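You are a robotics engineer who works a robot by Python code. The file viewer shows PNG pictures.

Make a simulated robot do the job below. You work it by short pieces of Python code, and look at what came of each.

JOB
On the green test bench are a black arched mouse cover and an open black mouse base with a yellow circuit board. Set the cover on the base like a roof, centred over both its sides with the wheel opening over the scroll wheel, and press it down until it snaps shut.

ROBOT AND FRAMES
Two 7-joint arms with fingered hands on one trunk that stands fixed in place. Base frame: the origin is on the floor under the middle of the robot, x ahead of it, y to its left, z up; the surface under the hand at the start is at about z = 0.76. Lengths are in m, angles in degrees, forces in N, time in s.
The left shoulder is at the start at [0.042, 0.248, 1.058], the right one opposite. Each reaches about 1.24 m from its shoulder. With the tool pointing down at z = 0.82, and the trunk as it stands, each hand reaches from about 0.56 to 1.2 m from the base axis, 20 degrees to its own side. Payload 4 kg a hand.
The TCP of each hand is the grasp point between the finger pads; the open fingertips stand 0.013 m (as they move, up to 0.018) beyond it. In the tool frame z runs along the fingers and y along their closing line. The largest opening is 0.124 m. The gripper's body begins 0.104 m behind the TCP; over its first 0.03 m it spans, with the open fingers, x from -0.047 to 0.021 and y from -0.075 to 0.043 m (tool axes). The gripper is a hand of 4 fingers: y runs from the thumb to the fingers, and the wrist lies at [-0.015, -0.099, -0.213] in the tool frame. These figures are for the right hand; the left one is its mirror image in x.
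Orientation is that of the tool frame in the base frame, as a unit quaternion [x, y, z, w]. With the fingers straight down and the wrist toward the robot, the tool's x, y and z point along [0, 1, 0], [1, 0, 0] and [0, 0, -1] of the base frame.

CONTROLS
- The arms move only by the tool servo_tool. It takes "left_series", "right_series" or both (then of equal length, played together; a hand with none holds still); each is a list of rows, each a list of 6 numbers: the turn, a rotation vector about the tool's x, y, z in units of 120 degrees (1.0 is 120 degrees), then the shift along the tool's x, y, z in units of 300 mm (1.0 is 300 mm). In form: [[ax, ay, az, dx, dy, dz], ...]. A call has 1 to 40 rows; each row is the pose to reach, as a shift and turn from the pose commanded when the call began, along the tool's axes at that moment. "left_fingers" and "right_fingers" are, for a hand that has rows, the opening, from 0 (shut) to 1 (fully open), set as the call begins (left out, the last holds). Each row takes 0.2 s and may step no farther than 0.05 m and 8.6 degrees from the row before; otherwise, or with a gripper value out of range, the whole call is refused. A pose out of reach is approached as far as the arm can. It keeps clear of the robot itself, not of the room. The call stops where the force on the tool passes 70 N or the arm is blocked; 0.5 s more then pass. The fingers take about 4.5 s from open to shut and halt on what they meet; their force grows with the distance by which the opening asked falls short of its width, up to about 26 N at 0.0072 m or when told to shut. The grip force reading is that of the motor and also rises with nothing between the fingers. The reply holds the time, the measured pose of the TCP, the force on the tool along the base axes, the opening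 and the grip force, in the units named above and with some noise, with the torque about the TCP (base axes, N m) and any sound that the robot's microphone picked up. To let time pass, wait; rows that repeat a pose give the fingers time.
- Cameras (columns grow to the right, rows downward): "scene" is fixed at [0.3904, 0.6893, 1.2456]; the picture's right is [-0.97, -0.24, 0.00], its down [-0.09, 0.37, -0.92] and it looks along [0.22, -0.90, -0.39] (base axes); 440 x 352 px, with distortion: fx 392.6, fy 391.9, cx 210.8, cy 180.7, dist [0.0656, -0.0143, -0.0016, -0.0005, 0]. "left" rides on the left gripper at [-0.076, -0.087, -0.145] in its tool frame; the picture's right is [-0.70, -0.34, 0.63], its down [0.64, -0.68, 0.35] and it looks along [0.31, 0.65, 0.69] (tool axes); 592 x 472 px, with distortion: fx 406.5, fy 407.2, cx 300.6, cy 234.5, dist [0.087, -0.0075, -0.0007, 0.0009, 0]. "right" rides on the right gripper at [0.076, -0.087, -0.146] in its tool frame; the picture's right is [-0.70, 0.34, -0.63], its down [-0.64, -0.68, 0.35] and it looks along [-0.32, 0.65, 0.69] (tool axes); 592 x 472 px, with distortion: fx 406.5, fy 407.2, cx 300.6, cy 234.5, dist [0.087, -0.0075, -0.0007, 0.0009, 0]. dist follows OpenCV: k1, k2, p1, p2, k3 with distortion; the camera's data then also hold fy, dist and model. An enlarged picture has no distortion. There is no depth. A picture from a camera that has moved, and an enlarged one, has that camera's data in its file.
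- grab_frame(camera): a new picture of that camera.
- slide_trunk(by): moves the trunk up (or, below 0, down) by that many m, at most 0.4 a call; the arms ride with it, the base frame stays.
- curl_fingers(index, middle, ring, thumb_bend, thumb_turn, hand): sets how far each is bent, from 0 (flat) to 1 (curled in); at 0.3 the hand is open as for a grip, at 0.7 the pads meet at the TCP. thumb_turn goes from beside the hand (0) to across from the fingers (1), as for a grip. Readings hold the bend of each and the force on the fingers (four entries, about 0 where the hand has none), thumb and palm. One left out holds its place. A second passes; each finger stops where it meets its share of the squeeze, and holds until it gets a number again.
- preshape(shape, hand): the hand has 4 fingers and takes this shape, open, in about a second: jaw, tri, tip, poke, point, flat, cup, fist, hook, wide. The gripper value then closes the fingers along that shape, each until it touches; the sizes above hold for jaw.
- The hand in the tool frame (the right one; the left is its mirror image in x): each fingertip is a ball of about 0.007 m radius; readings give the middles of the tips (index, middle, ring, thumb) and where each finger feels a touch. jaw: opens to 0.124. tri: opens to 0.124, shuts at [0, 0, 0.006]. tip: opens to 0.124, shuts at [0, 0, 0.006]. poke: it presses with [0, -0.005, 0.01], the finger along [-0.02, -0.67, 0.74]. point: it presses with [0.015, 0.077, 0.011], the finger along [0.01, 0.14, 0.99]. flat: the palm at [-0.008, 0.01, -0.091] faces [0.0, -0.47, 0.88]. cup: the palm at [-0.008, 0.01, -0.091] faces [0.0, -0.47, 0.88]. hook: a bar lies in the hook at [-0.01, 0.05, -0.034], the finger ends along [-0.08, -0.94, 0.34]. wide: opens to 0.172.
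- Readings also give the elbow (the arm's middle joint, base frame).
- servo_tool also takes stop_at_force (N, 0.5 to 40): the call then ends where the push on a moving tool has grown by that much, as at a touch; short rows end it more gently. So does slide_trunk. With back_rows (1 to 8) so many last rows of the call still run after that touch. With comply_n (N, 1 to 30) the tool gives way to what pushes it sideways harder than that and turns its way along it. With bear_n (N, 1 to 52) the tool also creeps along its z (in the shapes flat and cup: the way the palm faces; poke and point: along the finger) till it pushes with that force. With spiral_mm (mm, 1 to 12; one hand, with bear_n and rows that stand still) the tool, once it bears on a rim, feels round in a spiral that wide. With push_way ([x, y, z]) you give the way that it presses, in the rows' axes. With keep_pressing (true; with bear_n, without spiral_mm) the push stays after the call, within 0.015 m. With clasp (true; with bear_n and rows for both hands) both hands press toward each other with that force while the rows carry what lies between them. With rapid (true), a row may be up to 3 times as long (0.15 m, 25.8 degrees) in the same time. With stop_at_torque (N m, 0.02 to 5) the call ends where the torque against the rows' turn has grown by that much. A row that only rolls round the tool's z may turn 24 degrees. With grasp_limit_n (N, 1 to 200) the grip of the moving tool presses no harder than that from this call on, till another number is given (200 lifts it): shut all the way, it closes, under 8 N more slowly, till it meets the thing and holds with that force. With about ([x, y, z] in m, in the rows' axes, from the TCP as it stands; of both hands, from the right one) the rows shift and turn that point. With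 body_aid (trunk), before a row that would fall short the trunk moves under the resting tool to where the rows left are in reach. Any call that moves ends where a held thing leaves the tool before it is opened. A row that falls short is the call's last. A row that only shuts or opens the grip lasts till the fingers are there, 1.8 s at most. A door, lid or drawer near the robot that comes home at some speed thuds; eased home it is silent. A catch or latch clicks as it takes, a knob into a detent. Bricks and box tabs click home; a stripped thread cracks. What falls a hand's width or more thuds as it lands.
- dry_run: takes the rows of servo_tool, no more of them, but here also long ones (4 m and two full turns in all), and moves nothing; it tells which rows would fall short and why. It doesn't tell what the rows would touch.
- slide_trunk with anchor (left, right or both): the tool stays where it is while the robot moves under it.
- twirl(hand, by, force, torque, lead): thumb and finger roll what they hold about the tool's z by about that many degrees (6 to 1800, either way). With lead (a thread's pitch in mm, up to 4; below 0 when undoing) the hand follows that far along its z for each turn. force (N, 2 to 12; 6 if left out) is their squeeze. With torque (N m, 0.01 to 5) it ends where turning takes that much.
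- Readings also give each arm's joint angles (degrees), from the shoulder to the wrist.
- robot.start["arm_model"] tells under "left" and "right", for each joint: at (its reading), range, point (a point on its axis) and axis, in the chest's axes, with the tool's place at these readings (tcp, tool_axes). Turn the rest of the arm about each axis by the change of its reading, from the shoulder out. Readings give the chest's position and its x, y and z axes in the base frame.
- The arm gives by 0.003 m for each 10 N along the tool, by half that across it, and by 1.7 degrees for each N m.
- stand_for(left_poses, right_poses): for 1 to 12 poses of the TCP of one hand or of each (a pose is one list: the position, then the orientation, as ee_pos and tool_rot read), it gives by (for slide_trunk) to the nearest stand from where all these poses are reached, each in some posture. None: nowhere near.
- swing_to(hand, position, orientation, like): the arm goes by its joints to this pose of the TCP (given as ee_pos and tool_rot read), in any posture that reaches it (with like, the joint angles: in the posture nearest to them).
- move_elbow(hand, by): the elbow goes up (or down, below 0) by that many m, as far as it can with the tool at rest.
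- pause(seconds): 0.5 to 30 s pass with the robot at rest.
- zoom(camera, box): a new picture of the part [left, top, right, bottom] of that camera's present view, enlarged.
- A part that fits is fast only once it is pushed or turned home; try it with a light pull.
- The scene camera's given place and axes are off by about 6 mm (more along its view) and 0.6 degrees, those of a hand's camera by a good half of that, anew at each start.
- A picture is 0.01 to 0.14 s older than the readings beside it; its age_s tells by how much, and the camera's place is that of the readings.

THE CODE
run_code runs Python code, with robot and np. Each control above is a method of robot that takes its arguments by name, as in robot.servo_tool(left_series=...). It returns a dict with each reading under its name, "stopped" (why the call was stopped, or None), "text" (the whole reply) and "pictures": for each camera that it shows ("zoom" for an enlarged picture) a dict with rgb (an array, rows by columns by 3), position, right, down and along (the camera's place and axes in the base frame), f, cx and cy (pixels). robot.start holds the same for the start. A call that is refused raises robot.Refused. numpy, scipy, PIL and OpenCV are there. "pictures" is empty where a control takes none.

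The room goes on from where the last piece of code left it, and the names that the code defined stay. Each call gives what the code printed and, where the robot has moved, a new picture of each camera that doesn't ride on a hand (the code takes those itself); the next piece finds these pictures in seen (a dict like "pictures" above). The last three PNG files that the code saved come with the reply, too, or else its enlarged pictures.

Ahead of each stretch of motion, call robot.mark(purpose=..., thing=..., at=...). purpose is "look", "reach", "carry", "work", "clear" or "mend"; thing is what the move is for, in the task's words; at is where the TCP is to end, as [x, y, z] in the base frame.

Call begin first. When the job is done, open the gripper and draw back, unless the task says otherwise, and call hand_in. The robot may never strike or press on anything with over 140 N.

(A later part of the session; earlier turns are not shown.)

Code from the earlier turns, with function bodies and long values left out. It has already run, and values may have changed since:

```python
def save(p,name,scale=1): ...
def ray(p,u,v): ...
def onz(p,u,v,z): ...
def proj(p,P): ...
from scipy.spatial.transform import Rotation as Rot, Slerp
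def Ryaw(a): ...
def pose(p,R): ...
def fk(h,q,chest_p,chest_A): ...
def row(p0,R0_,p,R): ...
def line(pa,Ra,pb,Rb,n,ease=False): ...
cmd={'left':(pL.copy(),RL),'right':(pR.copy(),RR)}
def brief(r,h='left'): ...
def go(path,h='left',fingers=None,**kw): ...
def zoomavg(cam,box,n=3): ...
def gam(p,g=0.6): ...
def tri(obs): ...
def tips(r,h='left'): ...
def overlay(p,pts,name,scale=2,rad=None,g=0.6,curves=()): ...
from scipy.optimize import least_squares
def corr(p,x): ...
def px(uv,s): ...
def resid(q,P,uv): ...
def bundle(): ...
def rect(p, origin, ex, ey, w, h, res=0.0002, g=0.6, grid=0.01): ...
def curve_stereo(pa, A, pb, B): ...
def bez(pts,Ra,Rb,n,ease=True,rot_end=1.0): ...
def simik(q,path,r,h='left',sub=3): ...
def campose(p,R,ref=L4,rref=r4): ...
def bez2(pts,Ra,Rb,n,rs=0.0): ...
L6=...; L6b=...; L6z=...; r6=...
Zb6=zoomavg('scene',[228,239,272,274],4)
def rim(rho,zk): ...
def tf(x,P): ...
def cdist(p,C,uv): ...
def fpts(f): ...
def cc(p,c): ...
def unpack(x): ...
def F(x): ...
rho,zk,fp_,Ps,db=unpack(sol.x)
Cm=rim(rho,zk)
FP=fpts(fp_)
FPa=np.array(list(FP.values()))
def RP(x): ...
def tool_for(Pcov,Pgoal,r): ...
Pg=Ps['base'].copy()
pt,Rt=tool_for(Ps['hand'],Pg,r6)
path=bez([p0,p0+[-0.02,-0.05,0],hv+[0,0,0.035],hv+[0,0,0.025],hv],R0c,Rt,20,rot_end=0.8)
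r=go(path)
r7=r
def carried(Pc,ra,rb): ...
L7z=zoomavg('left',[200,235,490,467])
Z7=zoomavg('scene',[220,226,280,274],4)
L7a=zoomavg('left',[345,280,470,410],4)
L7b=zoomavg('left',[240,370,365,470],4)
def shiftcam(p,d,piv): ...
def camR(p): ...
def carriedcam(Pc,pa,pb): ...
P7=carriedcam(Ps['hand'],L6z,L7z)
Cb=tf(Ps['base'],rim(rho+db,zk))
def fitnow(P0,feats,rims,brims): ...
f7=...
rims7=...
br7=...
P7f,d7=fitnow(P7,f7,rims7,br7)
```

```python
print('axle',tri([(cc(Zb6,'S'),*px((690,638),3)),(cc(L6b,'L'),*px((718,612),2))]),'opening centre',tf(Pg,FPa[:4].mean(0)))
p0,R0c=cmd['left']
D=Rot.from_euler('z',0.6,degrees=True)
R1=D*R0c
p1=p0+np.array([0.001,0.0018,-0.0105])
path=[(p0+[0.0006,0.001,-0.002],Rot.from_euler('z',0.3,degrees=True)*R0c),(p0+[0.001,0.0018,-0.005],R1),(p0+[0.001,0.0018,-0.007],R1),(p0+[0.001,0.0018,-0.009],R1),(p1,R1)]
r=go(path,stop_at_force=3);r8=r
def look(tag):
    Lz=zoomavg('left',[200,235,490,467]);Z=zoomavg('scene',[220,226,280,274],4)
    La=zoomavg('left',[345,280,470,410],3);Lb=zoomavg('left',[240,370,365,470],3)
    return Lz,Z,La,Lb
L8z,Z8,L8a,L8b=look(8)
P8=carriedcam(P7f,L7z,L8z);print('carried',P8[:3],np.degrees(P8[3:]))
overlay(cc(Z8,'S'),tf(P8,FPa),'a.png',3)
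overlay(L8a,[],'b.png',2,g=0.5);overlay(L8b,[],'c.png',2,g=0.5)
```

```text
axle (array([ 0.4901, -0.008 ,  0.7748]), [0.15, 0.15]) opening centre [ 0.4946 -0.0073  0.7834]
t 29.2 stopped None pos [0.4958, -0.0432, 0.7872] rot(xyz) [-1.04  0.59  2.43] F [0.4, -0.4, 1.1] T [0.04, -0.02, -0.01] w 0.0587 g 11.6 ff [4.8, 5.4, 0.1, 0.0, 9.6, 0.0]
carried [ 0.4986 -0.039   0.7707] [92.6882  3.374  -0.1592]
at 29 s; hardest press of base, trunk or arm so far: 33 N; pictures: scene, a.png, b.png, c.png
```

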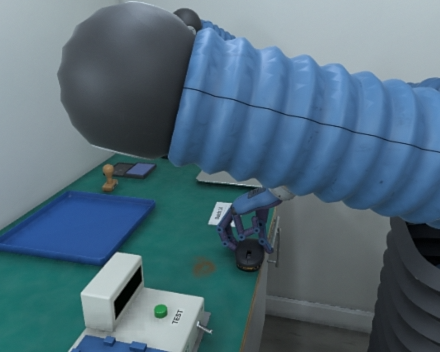

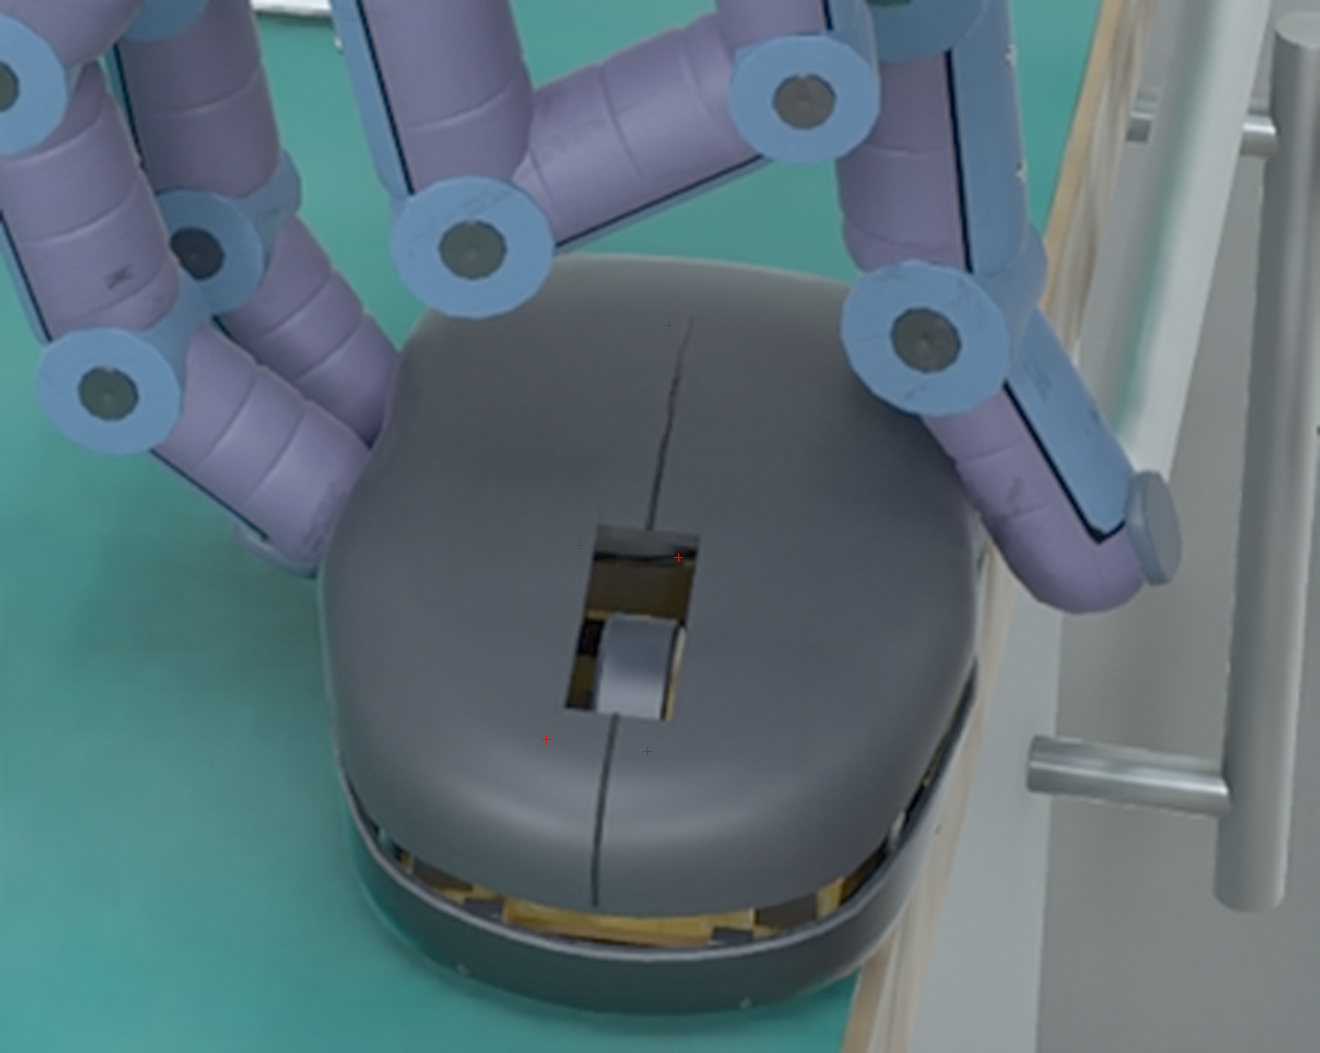

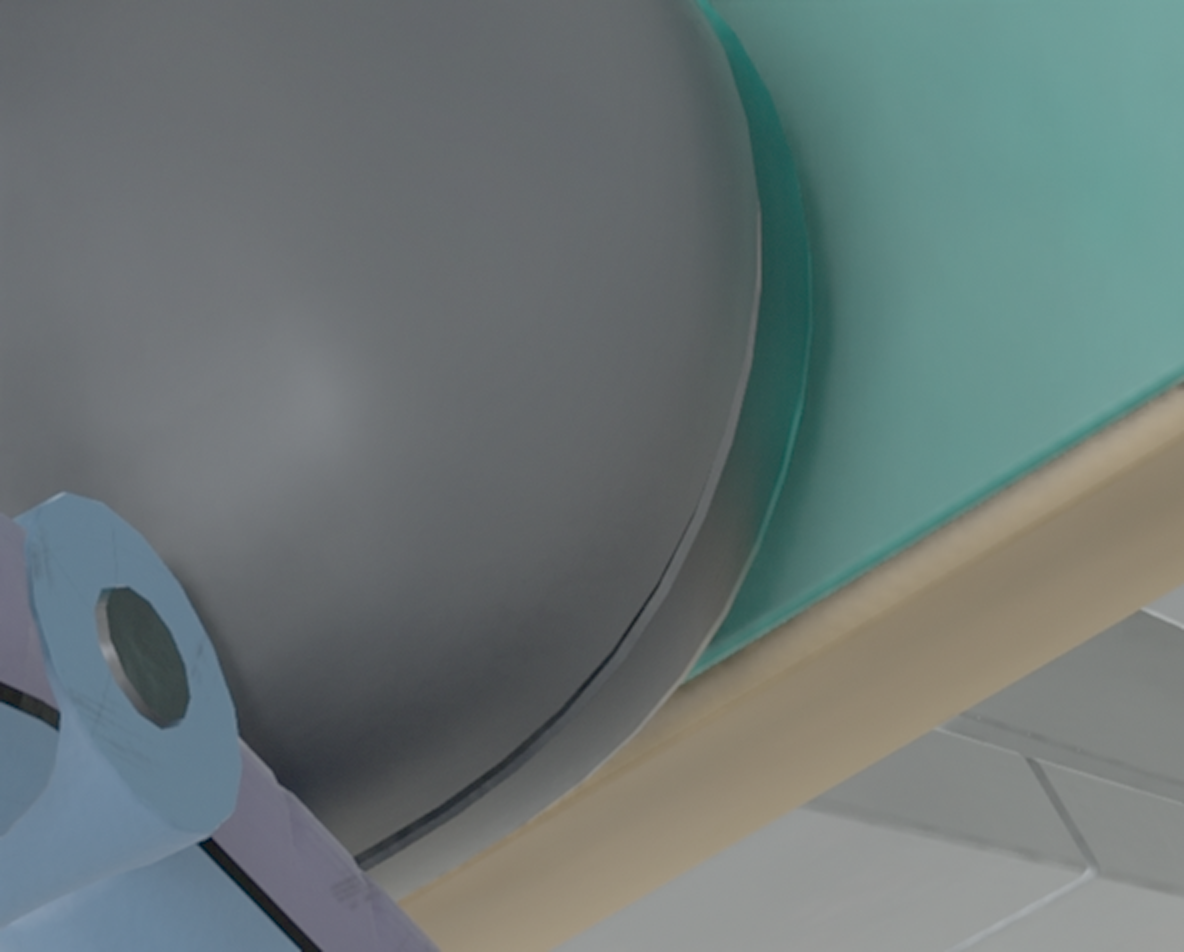

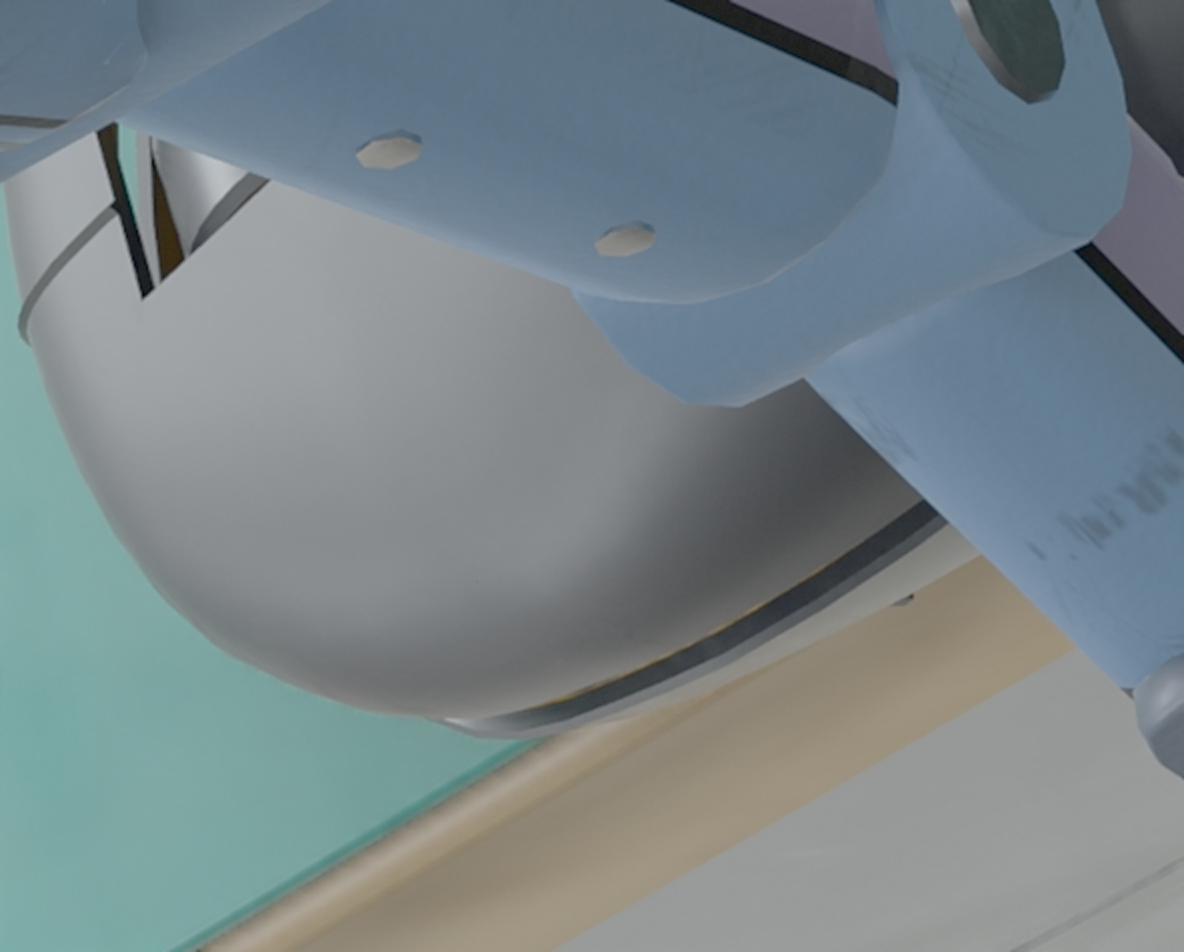

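```python
f8=[(Z8,'S',k,px(v,3)) for k,v in {'FL':(669,721),'FR':(564,709),'RL':(700,535),'RR':(598,524),'E':(692,316)}.items()]+[(L8b,'L','FL',px((142,299),2))]
rims8=[(Z8,'S',px([(380,835),(430,870),(500,898),(595,914),(680,918),(760,907),(830,882),(880,845),(323,610),(975,630)],3)),
 (L8a,'L',px([(756,260),(748,340),(726,430),(690,520),(645,603),(585,683),(510,753),(440,806),(360,852)],2)),
 (L8b,'L',px([(915,502),(830,562),(750,612),(700,638),(630,670),(550,700),(470,716)],2))]
br8=[(L8a,'L',px([(761,290),(753,365),(733,440),(703,522),(662,603),(613,673),(552,737),(480,795),(400,850)],2)),
 (L8b,'L',px([(945,522),(870,575),(790,628),(720,669),(630,708),(560,730),(500,738),(450,728)],2))]
P80=P8.copy();P80[4]=np.radians(1.8)
P8f,d8=fitnow(P80,f8,rims8,br8);print('delta',Pg[:3]-P8f[:3])
overlay(cc(Z8,'S'),np.r_[tf(P8f,FPa),tf(Pg,FPa)],'a.png',3,curves=[tf(P8f,Cm),Cb])
overlay(shiftcam(cc(L8z,'L'),d8,P8[:3]),tf(P8f,FPa),'b.png',2,curves=[tf(P8f,Cm),Cb])
print(r8['text'])
```

```text
cover [ 0.4968 -0.0378  0.7731] [92.5487  1.7496 -0.2546] cam [-0.0018  0.0013 -0.0005] [-0.267  -0.2728  0.0502] rms 0.8634487591432511 sd [0.0003 0.0003 0.0003] [0.3006 0.398  0.7493]
delta [-0.0006  0.0007 -0.0036]
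clock: 29.2
left_ee_pos: [0.4958, -0.0432, 0.7872]
left_tool_rot: [0.692, 0.722, -0.01, 0.003]
left_wrist_force: [0.4, -0.4, 1.1]
left_ft_torque: [0.04, -0.02, -0.01]
left_grip_width: 0.0587
left_grasp_force: 11.6
left_shape: tri
left_bend: [0.51, 0.5, 1.0, 0.51, 1.0]
left_finger forces: [4.8, 5.4, 0.1, 0.0, 9.6, 0.0]
left_fingertips: [[-0.0092, 0.0371, 0.0045], [0.0092, 0.0376, 0.005], [0.0239, -0.0071, -0.0804], [0.0004, -0.0372, 0.0062]]
left_touch: [[-0.0094, 0.0326, 0.0057], [0.01, 0.0313, 0.0049], -, [-0.0019, -0.0249, -0.0043]]
left_joint angles: [117.1, 20.0, -113.5, 135.7, 56.4, -83.7, 124.3]
left_elbow: [0.5195, 0.3937, 1.1989]
right_ee_pos: [0.8362, -0.3452, 1.0007]
right_tool_rot: [0.707, 0.708, 0.0, -0.001]
right_wrist_force: [0.5, -0.2, 0.9]
right_ft_torque: [-0.01, 0.01, -0.02]
right_grip_width: 0.1238
right_grasp_force: 0.0
right_shape: jaw
right_bend: [0.3, 0.3, 0.3, 0.3, 0.98]
right_finger forces: [0.0, 0.0, 0.0, 0.1, 0.1, 0.0]
right_fingertips: [[0.0083, 0.0691, 0.0052], [-0.0086, 0.0692, 0.0053], [-0.0259, 0.0699, 0.0003], [-0.0005, -0.0692, 0.0013]]
right_joint angles: [87.3, 50.3, -54.7, 97.4, 60.6, -88.3, 38.1]
right_elbow: [0.3932, -0.6299, 1.0087]
left joints allow a turn about the tool's z of: [90.0, -60.0]
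trunk travel left (down, up): [-0.222, 0.256]
chest position: [0.0091, -0.0031, 1.0626]
chest axes: [[0.9867, 0.0004, -0.1623], [0.0, 1.0, 0.0023], [0.1623, -0.0023, 0.9867]]
hardest press of base, trunk or arm so far: 33 N
stops so far: 1
at 29 s; hardest press of base, trunk or arm so far: 33 N; pictures: a.png, b.png
```

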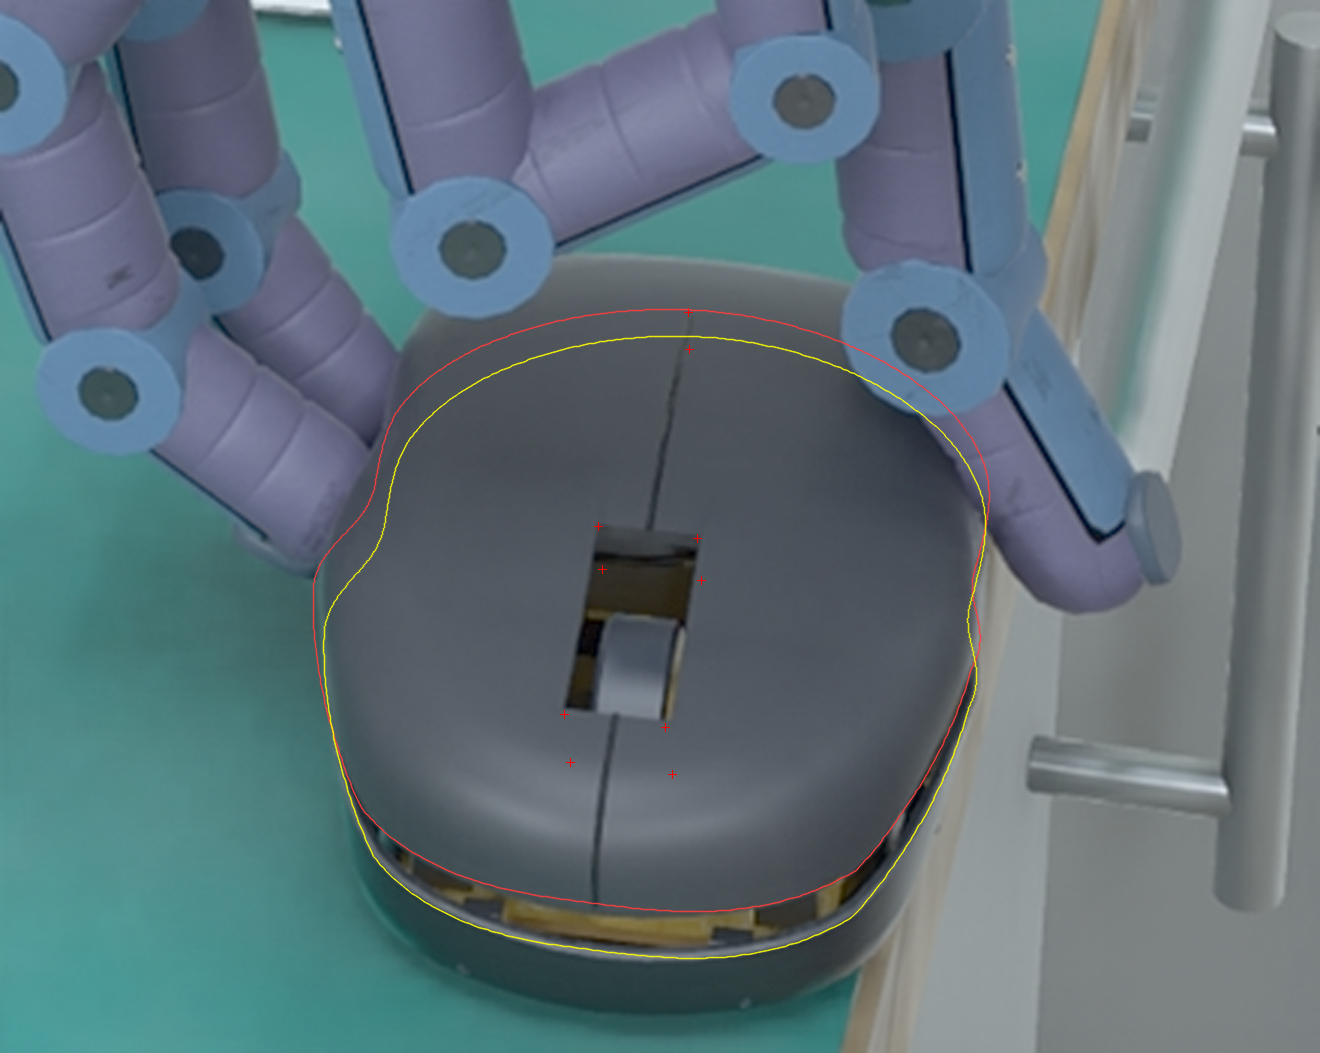

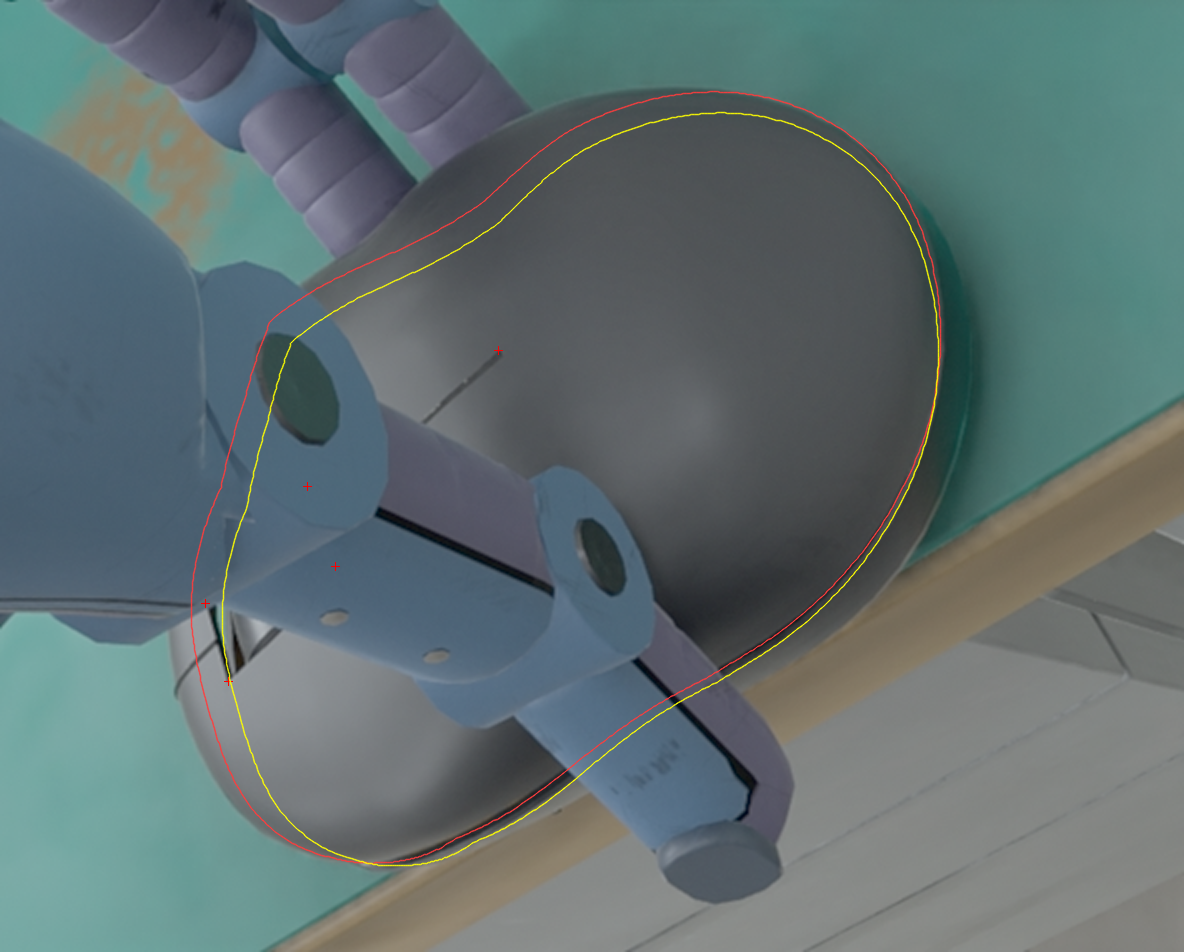

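```python
p0,R0c=cmd['left']
R1=Rot.from_euler('z',0.4,degrees=True)*R0c
robot.mark(purpose="work",thing="black arched mouse cover",at=[0.4945,-0.043,0.783])
path=[(p0+[-0.0009,0.0004,-dz],R1) for dz in (0.0003,0.001,0.002,0.003,0.004,0.005,0.006,0.007)]
r=go(path,stop_at_force=9);r9=r
print(r['text'])
L9z,Z9,L9a,L9b=look(9)
overlay(cc(Z9,'S'),tf(Pg,FPa),'a.png',3)
overlay(L9z,[],'b.png',2,g=0.5)
```

```text
t 31.5 stopped stopped in row 8 (left hand): the force on the tool changed by as much as was asked; the commanded pose now lies on the row's line, as far along as the tool got pos [0.4942, -0.0413, 0.7853] rot(xyz) [-1.61  0.37  3.07] F [0.6, -0.3, 2.7] T [0.01, 0.01, 0.04] w 0.0589 g 11.9 ff [5.1, 5.7, 0.1, 0.0, 10.4, 0.0]
clock: 31.5
left_ee_pos: [0.4942, -0.0413, 0.7853]
left_tool_rot: [0.688, 0.726, -0.012, 0.008]
left_wrist_force: [0.6, -0.3, 2.7]
left_ft_torque: [0.01, 0.01, 0.04]
left_grip_width: 0.0589
left_grasp_force: 11.9
left_shape: tri
left_bend: [0.51, 0.51, 1.0, 0.51, 1.0]
left_finger forces: [5.1, 5.7, 0.1, 0.0, 10.4, 0.0]
left_fingertips: [[-0.0092, 0.0371, 0.0045], [0.0092, 0.0376, 0.005], [0.0239, -0.0071, -0.0804], [0.0004, -0.0372, 0.0062]]
left_touch: [[-0.0102, 0.0324, 0.0051], [0.0103, 0.0318, 0.0055], -, [-0.0012, -0.025, -0.003]]
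left_joint angles: [116.6, 20.2, -113.5, 135.8, 55.8, -84.0, 125.0]
left_elbow: [0.523, 0.3945, 1.1962]
right_ee_pos: [0.8363, -0.3453, 1.0006]
right_tool_rot: [0.707, 0.708, 0.0, -0.001]
right_wrist_force: [0.0, 0.5, 0.6]
right_ft_torque: [-0.02, -0.01, 0.01]
right_grip_width: 0.1238
right_grasp_force: 0.1
right_shape: jaw
right_bend: [0.3, 0.3, 0.3, 0.3, 0.98]
right_finger forces: [0.0, 0.1, 0.0, 0.0, 0.0, 0.1]
right_fingertips: [[0.0083, 0.0691, 0.0052], [-0.0086, 0.0692, 0.0053], [-0.0259, 0.0699, 0.0003], [-0.0005, -0.0692, 0.0013]]
right_joint angles: [87.3, 50.2, -54.7, 97.4, 60.6, -88.3, 38.1]
right_elbow: [0.3932, -0.6299, 1.0087]
left joints allow a turn about the tool's z of: [90.0, -60.0]
trunk travel left (down, up): [-0.222, 0.256]
chest position: [0.0091, -0.0031, 1.0625]
chest axes: [[0.9867, 0.0004, -0.1624], [0.0, 1.0, 0.0023], [0.1624, -0.0023, 0.9867]]
heard: snap
hardest press of base, trunk or arm so far: 33 N
stops so far: 1
stopped in row 8 (left hand): the force on the tool changed by as much as was asked; the commanded pose now lies on the row's line, as far along as the tool got
at 32 s; hardest press of base, trunk or arm so far: 33 N; pictures: scene, a.png, b.png
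```

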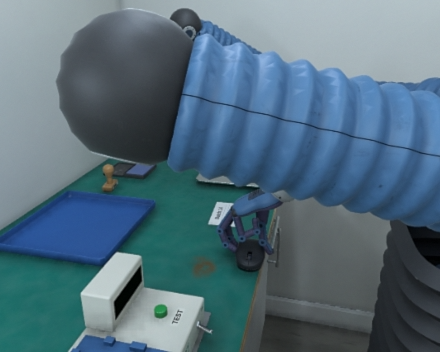

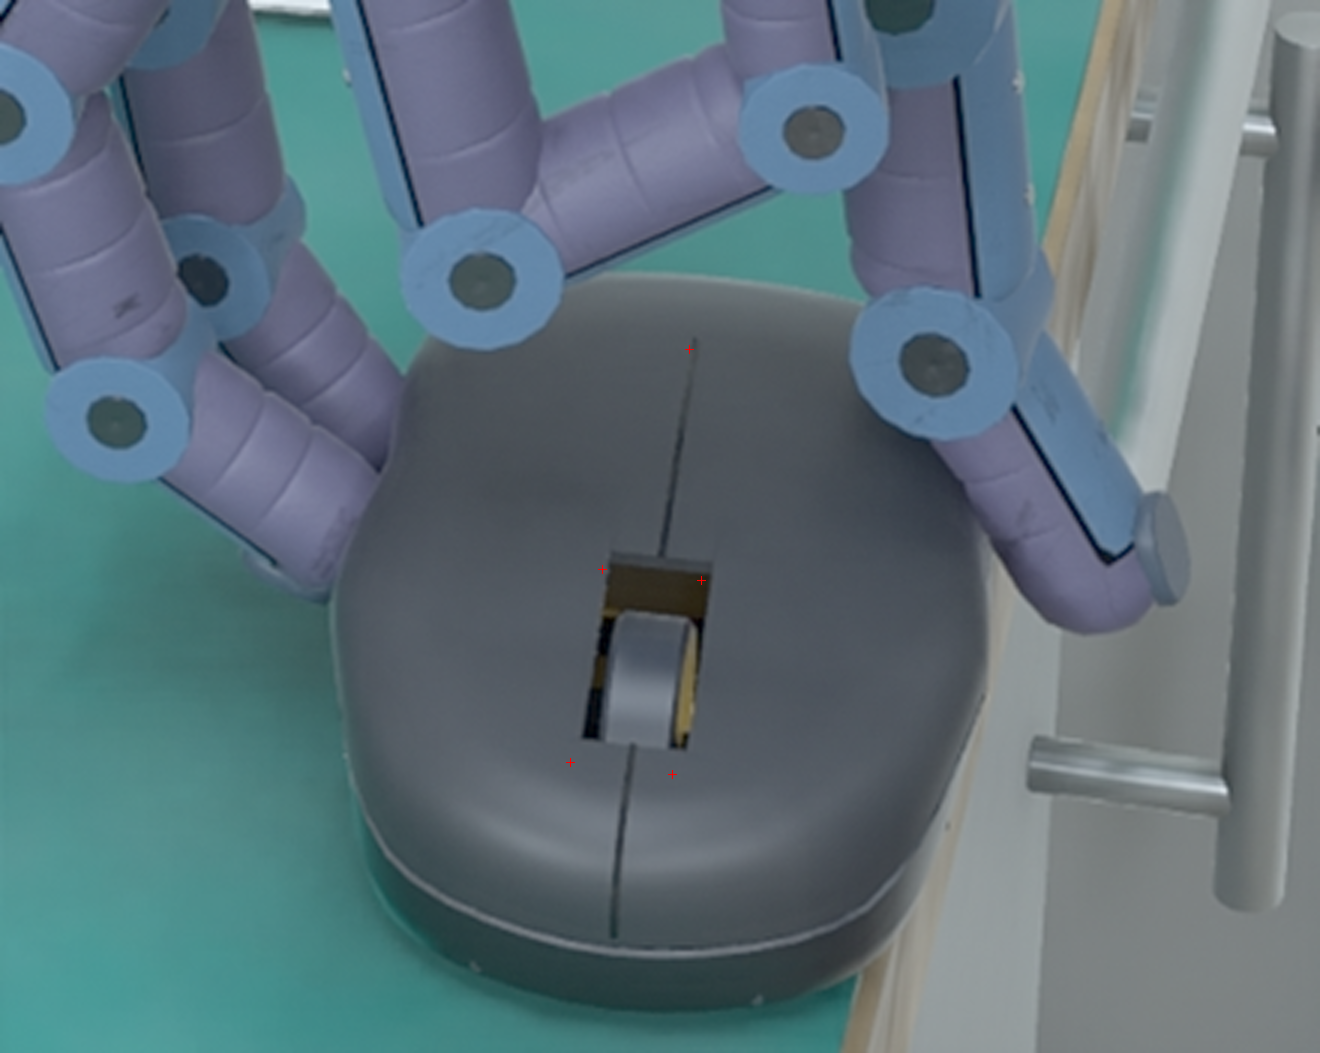

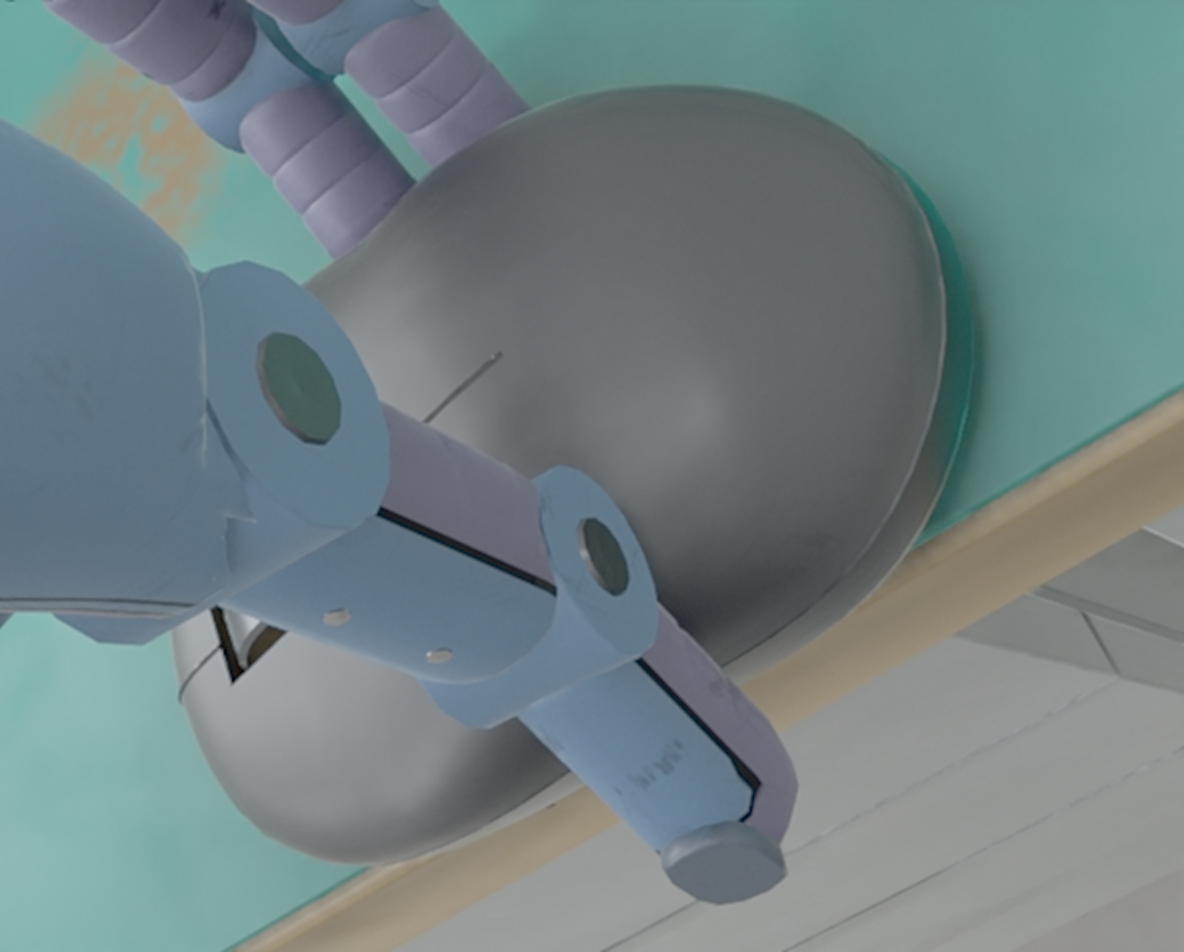

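```python
Z9f=zoomavg('scene',[233,250,268,274],5)
overlay(L9a,[],'a.png',2,g=0.5);overlay(L9b,[],'b.png',2,g=0.5);overlay(Z9f,[],'c.png',2.5,g=0.5)
```

```text
at 32 s; hardest press of base, trunk or arm so far: 33 N; pictures: a.png, b.png, c.png
```

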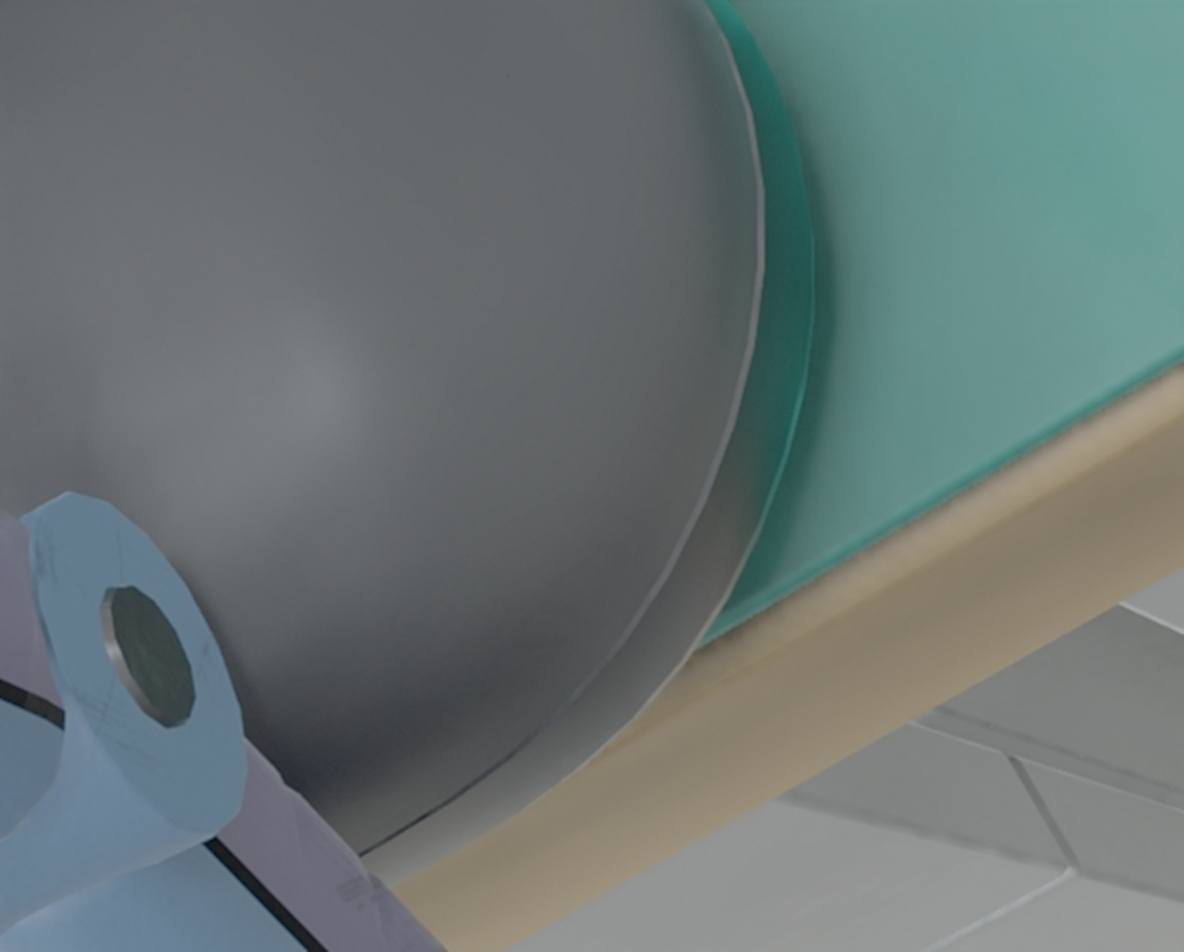

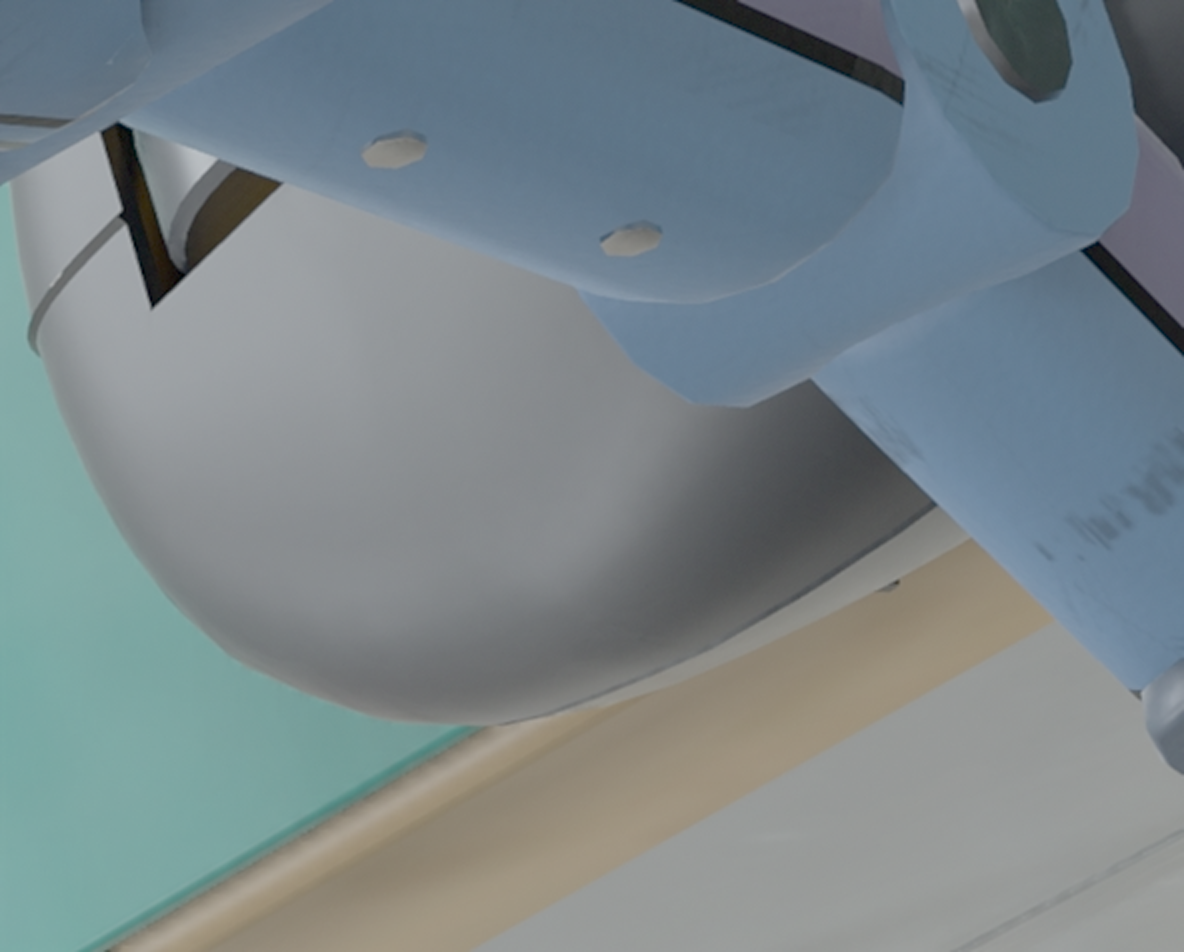

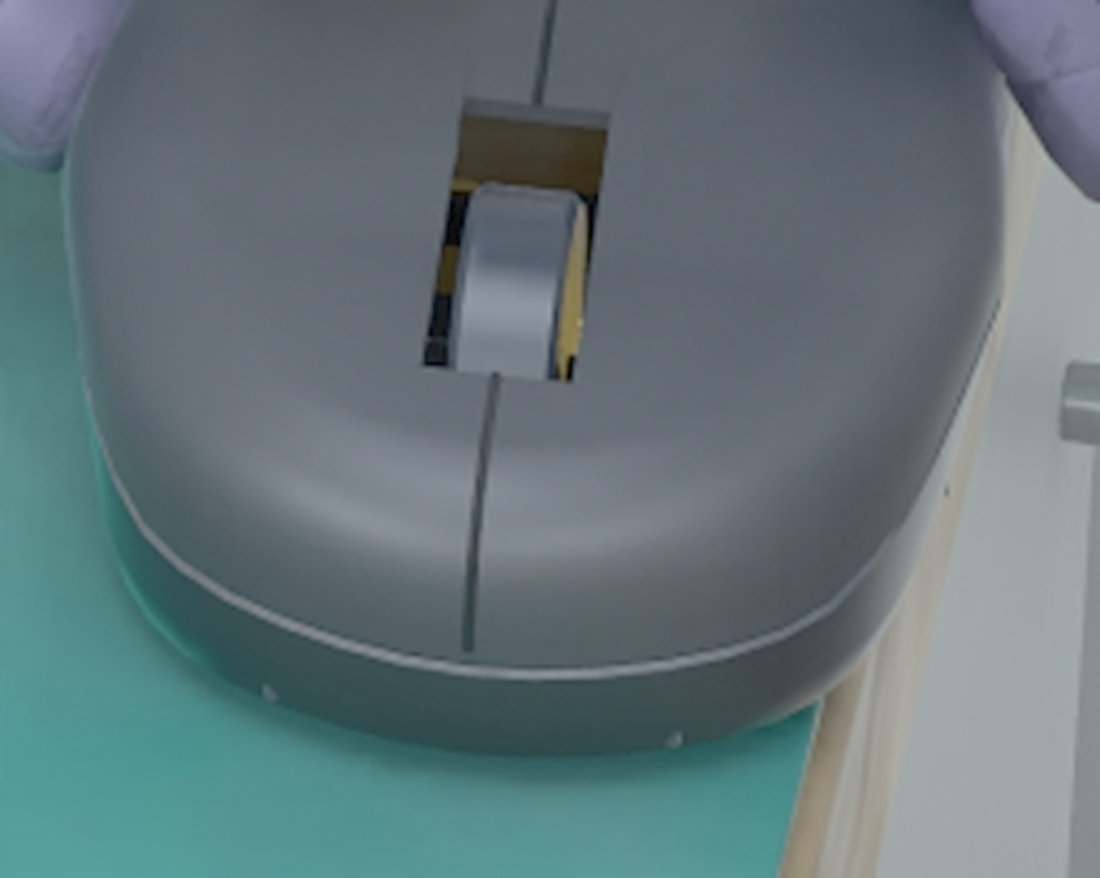

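```python
p0,R0c=cmd['left'];pseat=p0.copy()
robot.mark(purpose="work",thing="black arched mouse cover",at=[float(x) for x in p0+[0,0,0.007]])
r=go([(p0+[0,0,dz],R0c) for dz in (0.001,0.003,0.0055,0.007)]);r10=r
print([l for l in r['text'].split('\n') if 'heard' in l or 'touch' in l])
Z10f=zoomavg('scene',[233,250,268,274],4);L10z=zoomavg('left',[200,235,490,467])
overlay(Z10f,[],'a.png',2.5,g=0.5);overlay(L10z,[],'b.png',2,g=0.5)
```

```text
t 32.8 stopped None pos [0.4931, -0.0411, 0.7922] rot(xyz) [-1.53  0.28  3.08] F [0.4, 0.8, -0.8] T [-0.03, 0.0, 0.01] w 0.0588 g 11.6 ff [4.9, 5.3, 0.0, 0.0, 9.2, 0.0]
['left_touch: [[-0.0099, 0.0317, 0.0043], [0.0097, 0.0318, 0.0048], -, [-0.0014, -0.0248, -0.0028]]']
at 33 s; hardest press of base, trunk or arm so far: 33 N; pictures: scene, a.png, b.png
```

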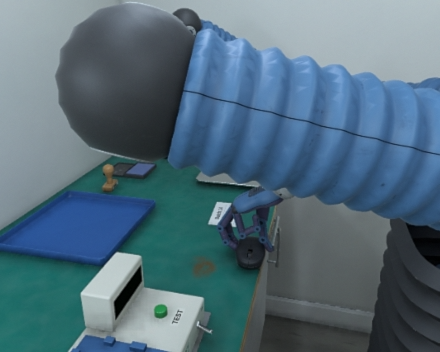

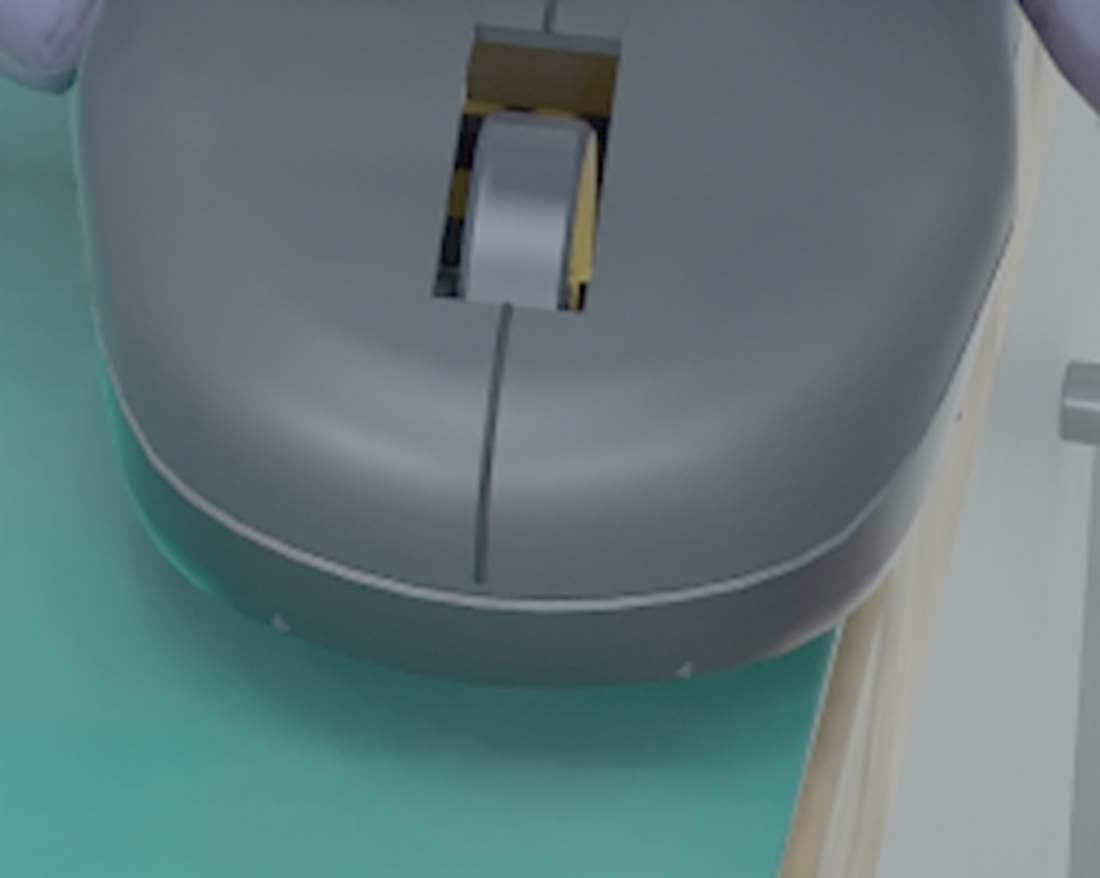

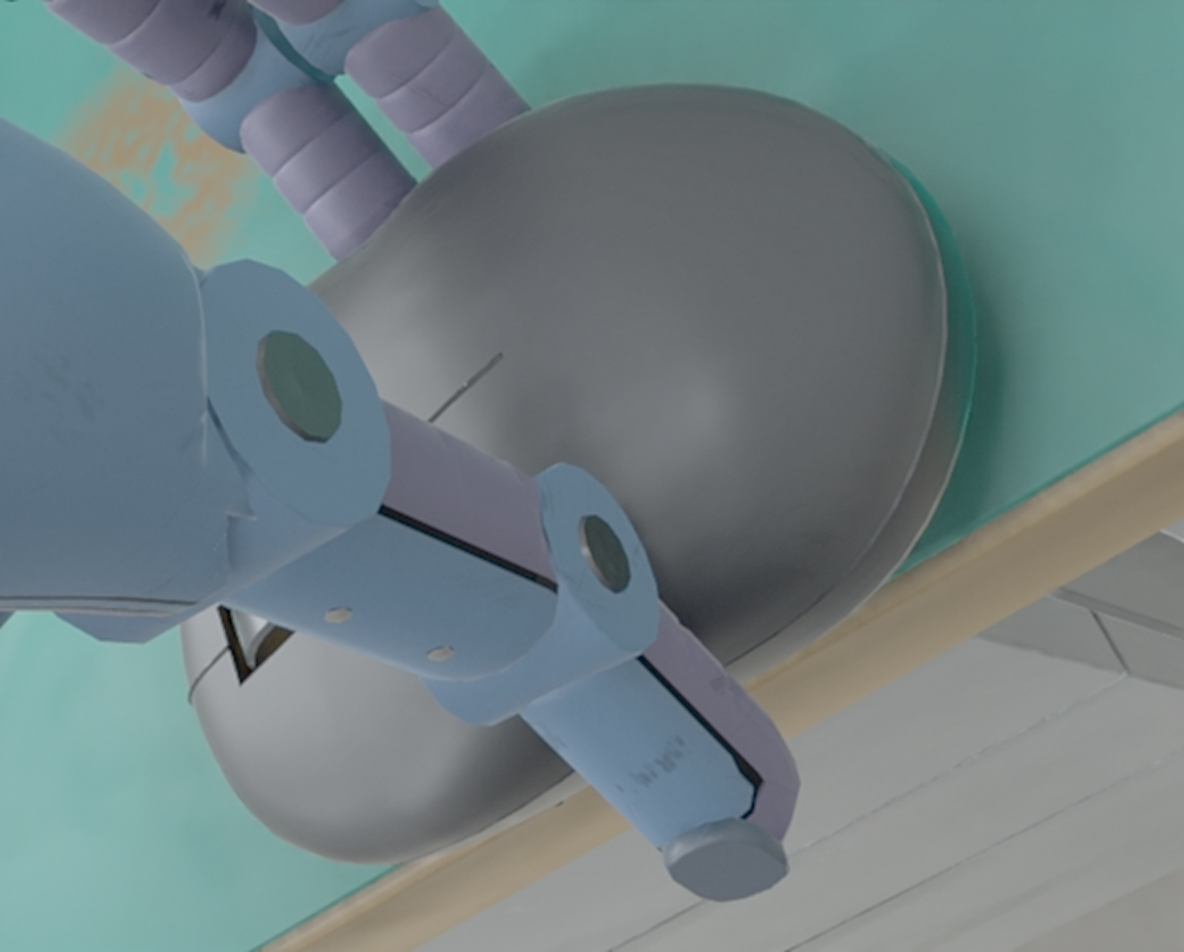

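```python
p0,R0c=cmd['left']
robot.mark(purpose="carry",thing="closed mouse",at=[float(x) for x in pseat+[0.004,0,0]])
path=[(p0+[dx,0,-dz],R0c) for dx,dz in ((0.0015,0.0005),(0.0033,0.002),(0.004,0.004),(0.004,0.0055),(0.004,0.007),(0.004,0.008),(0.004,0.009),(0.004,0.010),(0.004,0.011))]
r=go(path,stop_at_force=11);r11=r
print([l for l in r['text'].split('\n') if 'heard' in l or 'touch' in l])
Z11f=zoomavg('scene',[233,250,268,274],4)
overlay(Z11f,[],'a.png',2.5,g=0.5)
p0,R0c=cmd['left']
for end in ([0.52,-0.045,0.90],):
    o=simik(r['left_joint angles'],line(p0,R0c,end,R0c,6),r);print(o[-1])
```

```text
t 35.2 stopped None pos [0.4988, -0.0415, 0.7847] rot(xyz) [-1.53  0.29  3.16] F [0.6, -0.9, 9.3] T [-0.01, -0.01, 0.01] w 0.059 g 12.3 ff [5.8, 6.3, 0.0, 0.1, 13.2, 0.0]
['left_touch: [[-0.0085, 0.032, 0.0048], [0.0094, 0.0319, 0.0051], -, [-0.0022, -0.0253, -0.0046]]']
(array([ 124.3001,   23.9283, -105.7454,  132.4062,   68.6507,  -82.8594,  114.8307]), array([0.4886, 0.4244, 1.2596]))
at 35 s; hardest press of base, trunk or arm so far: 33 N; pictures: scene, a.png
```

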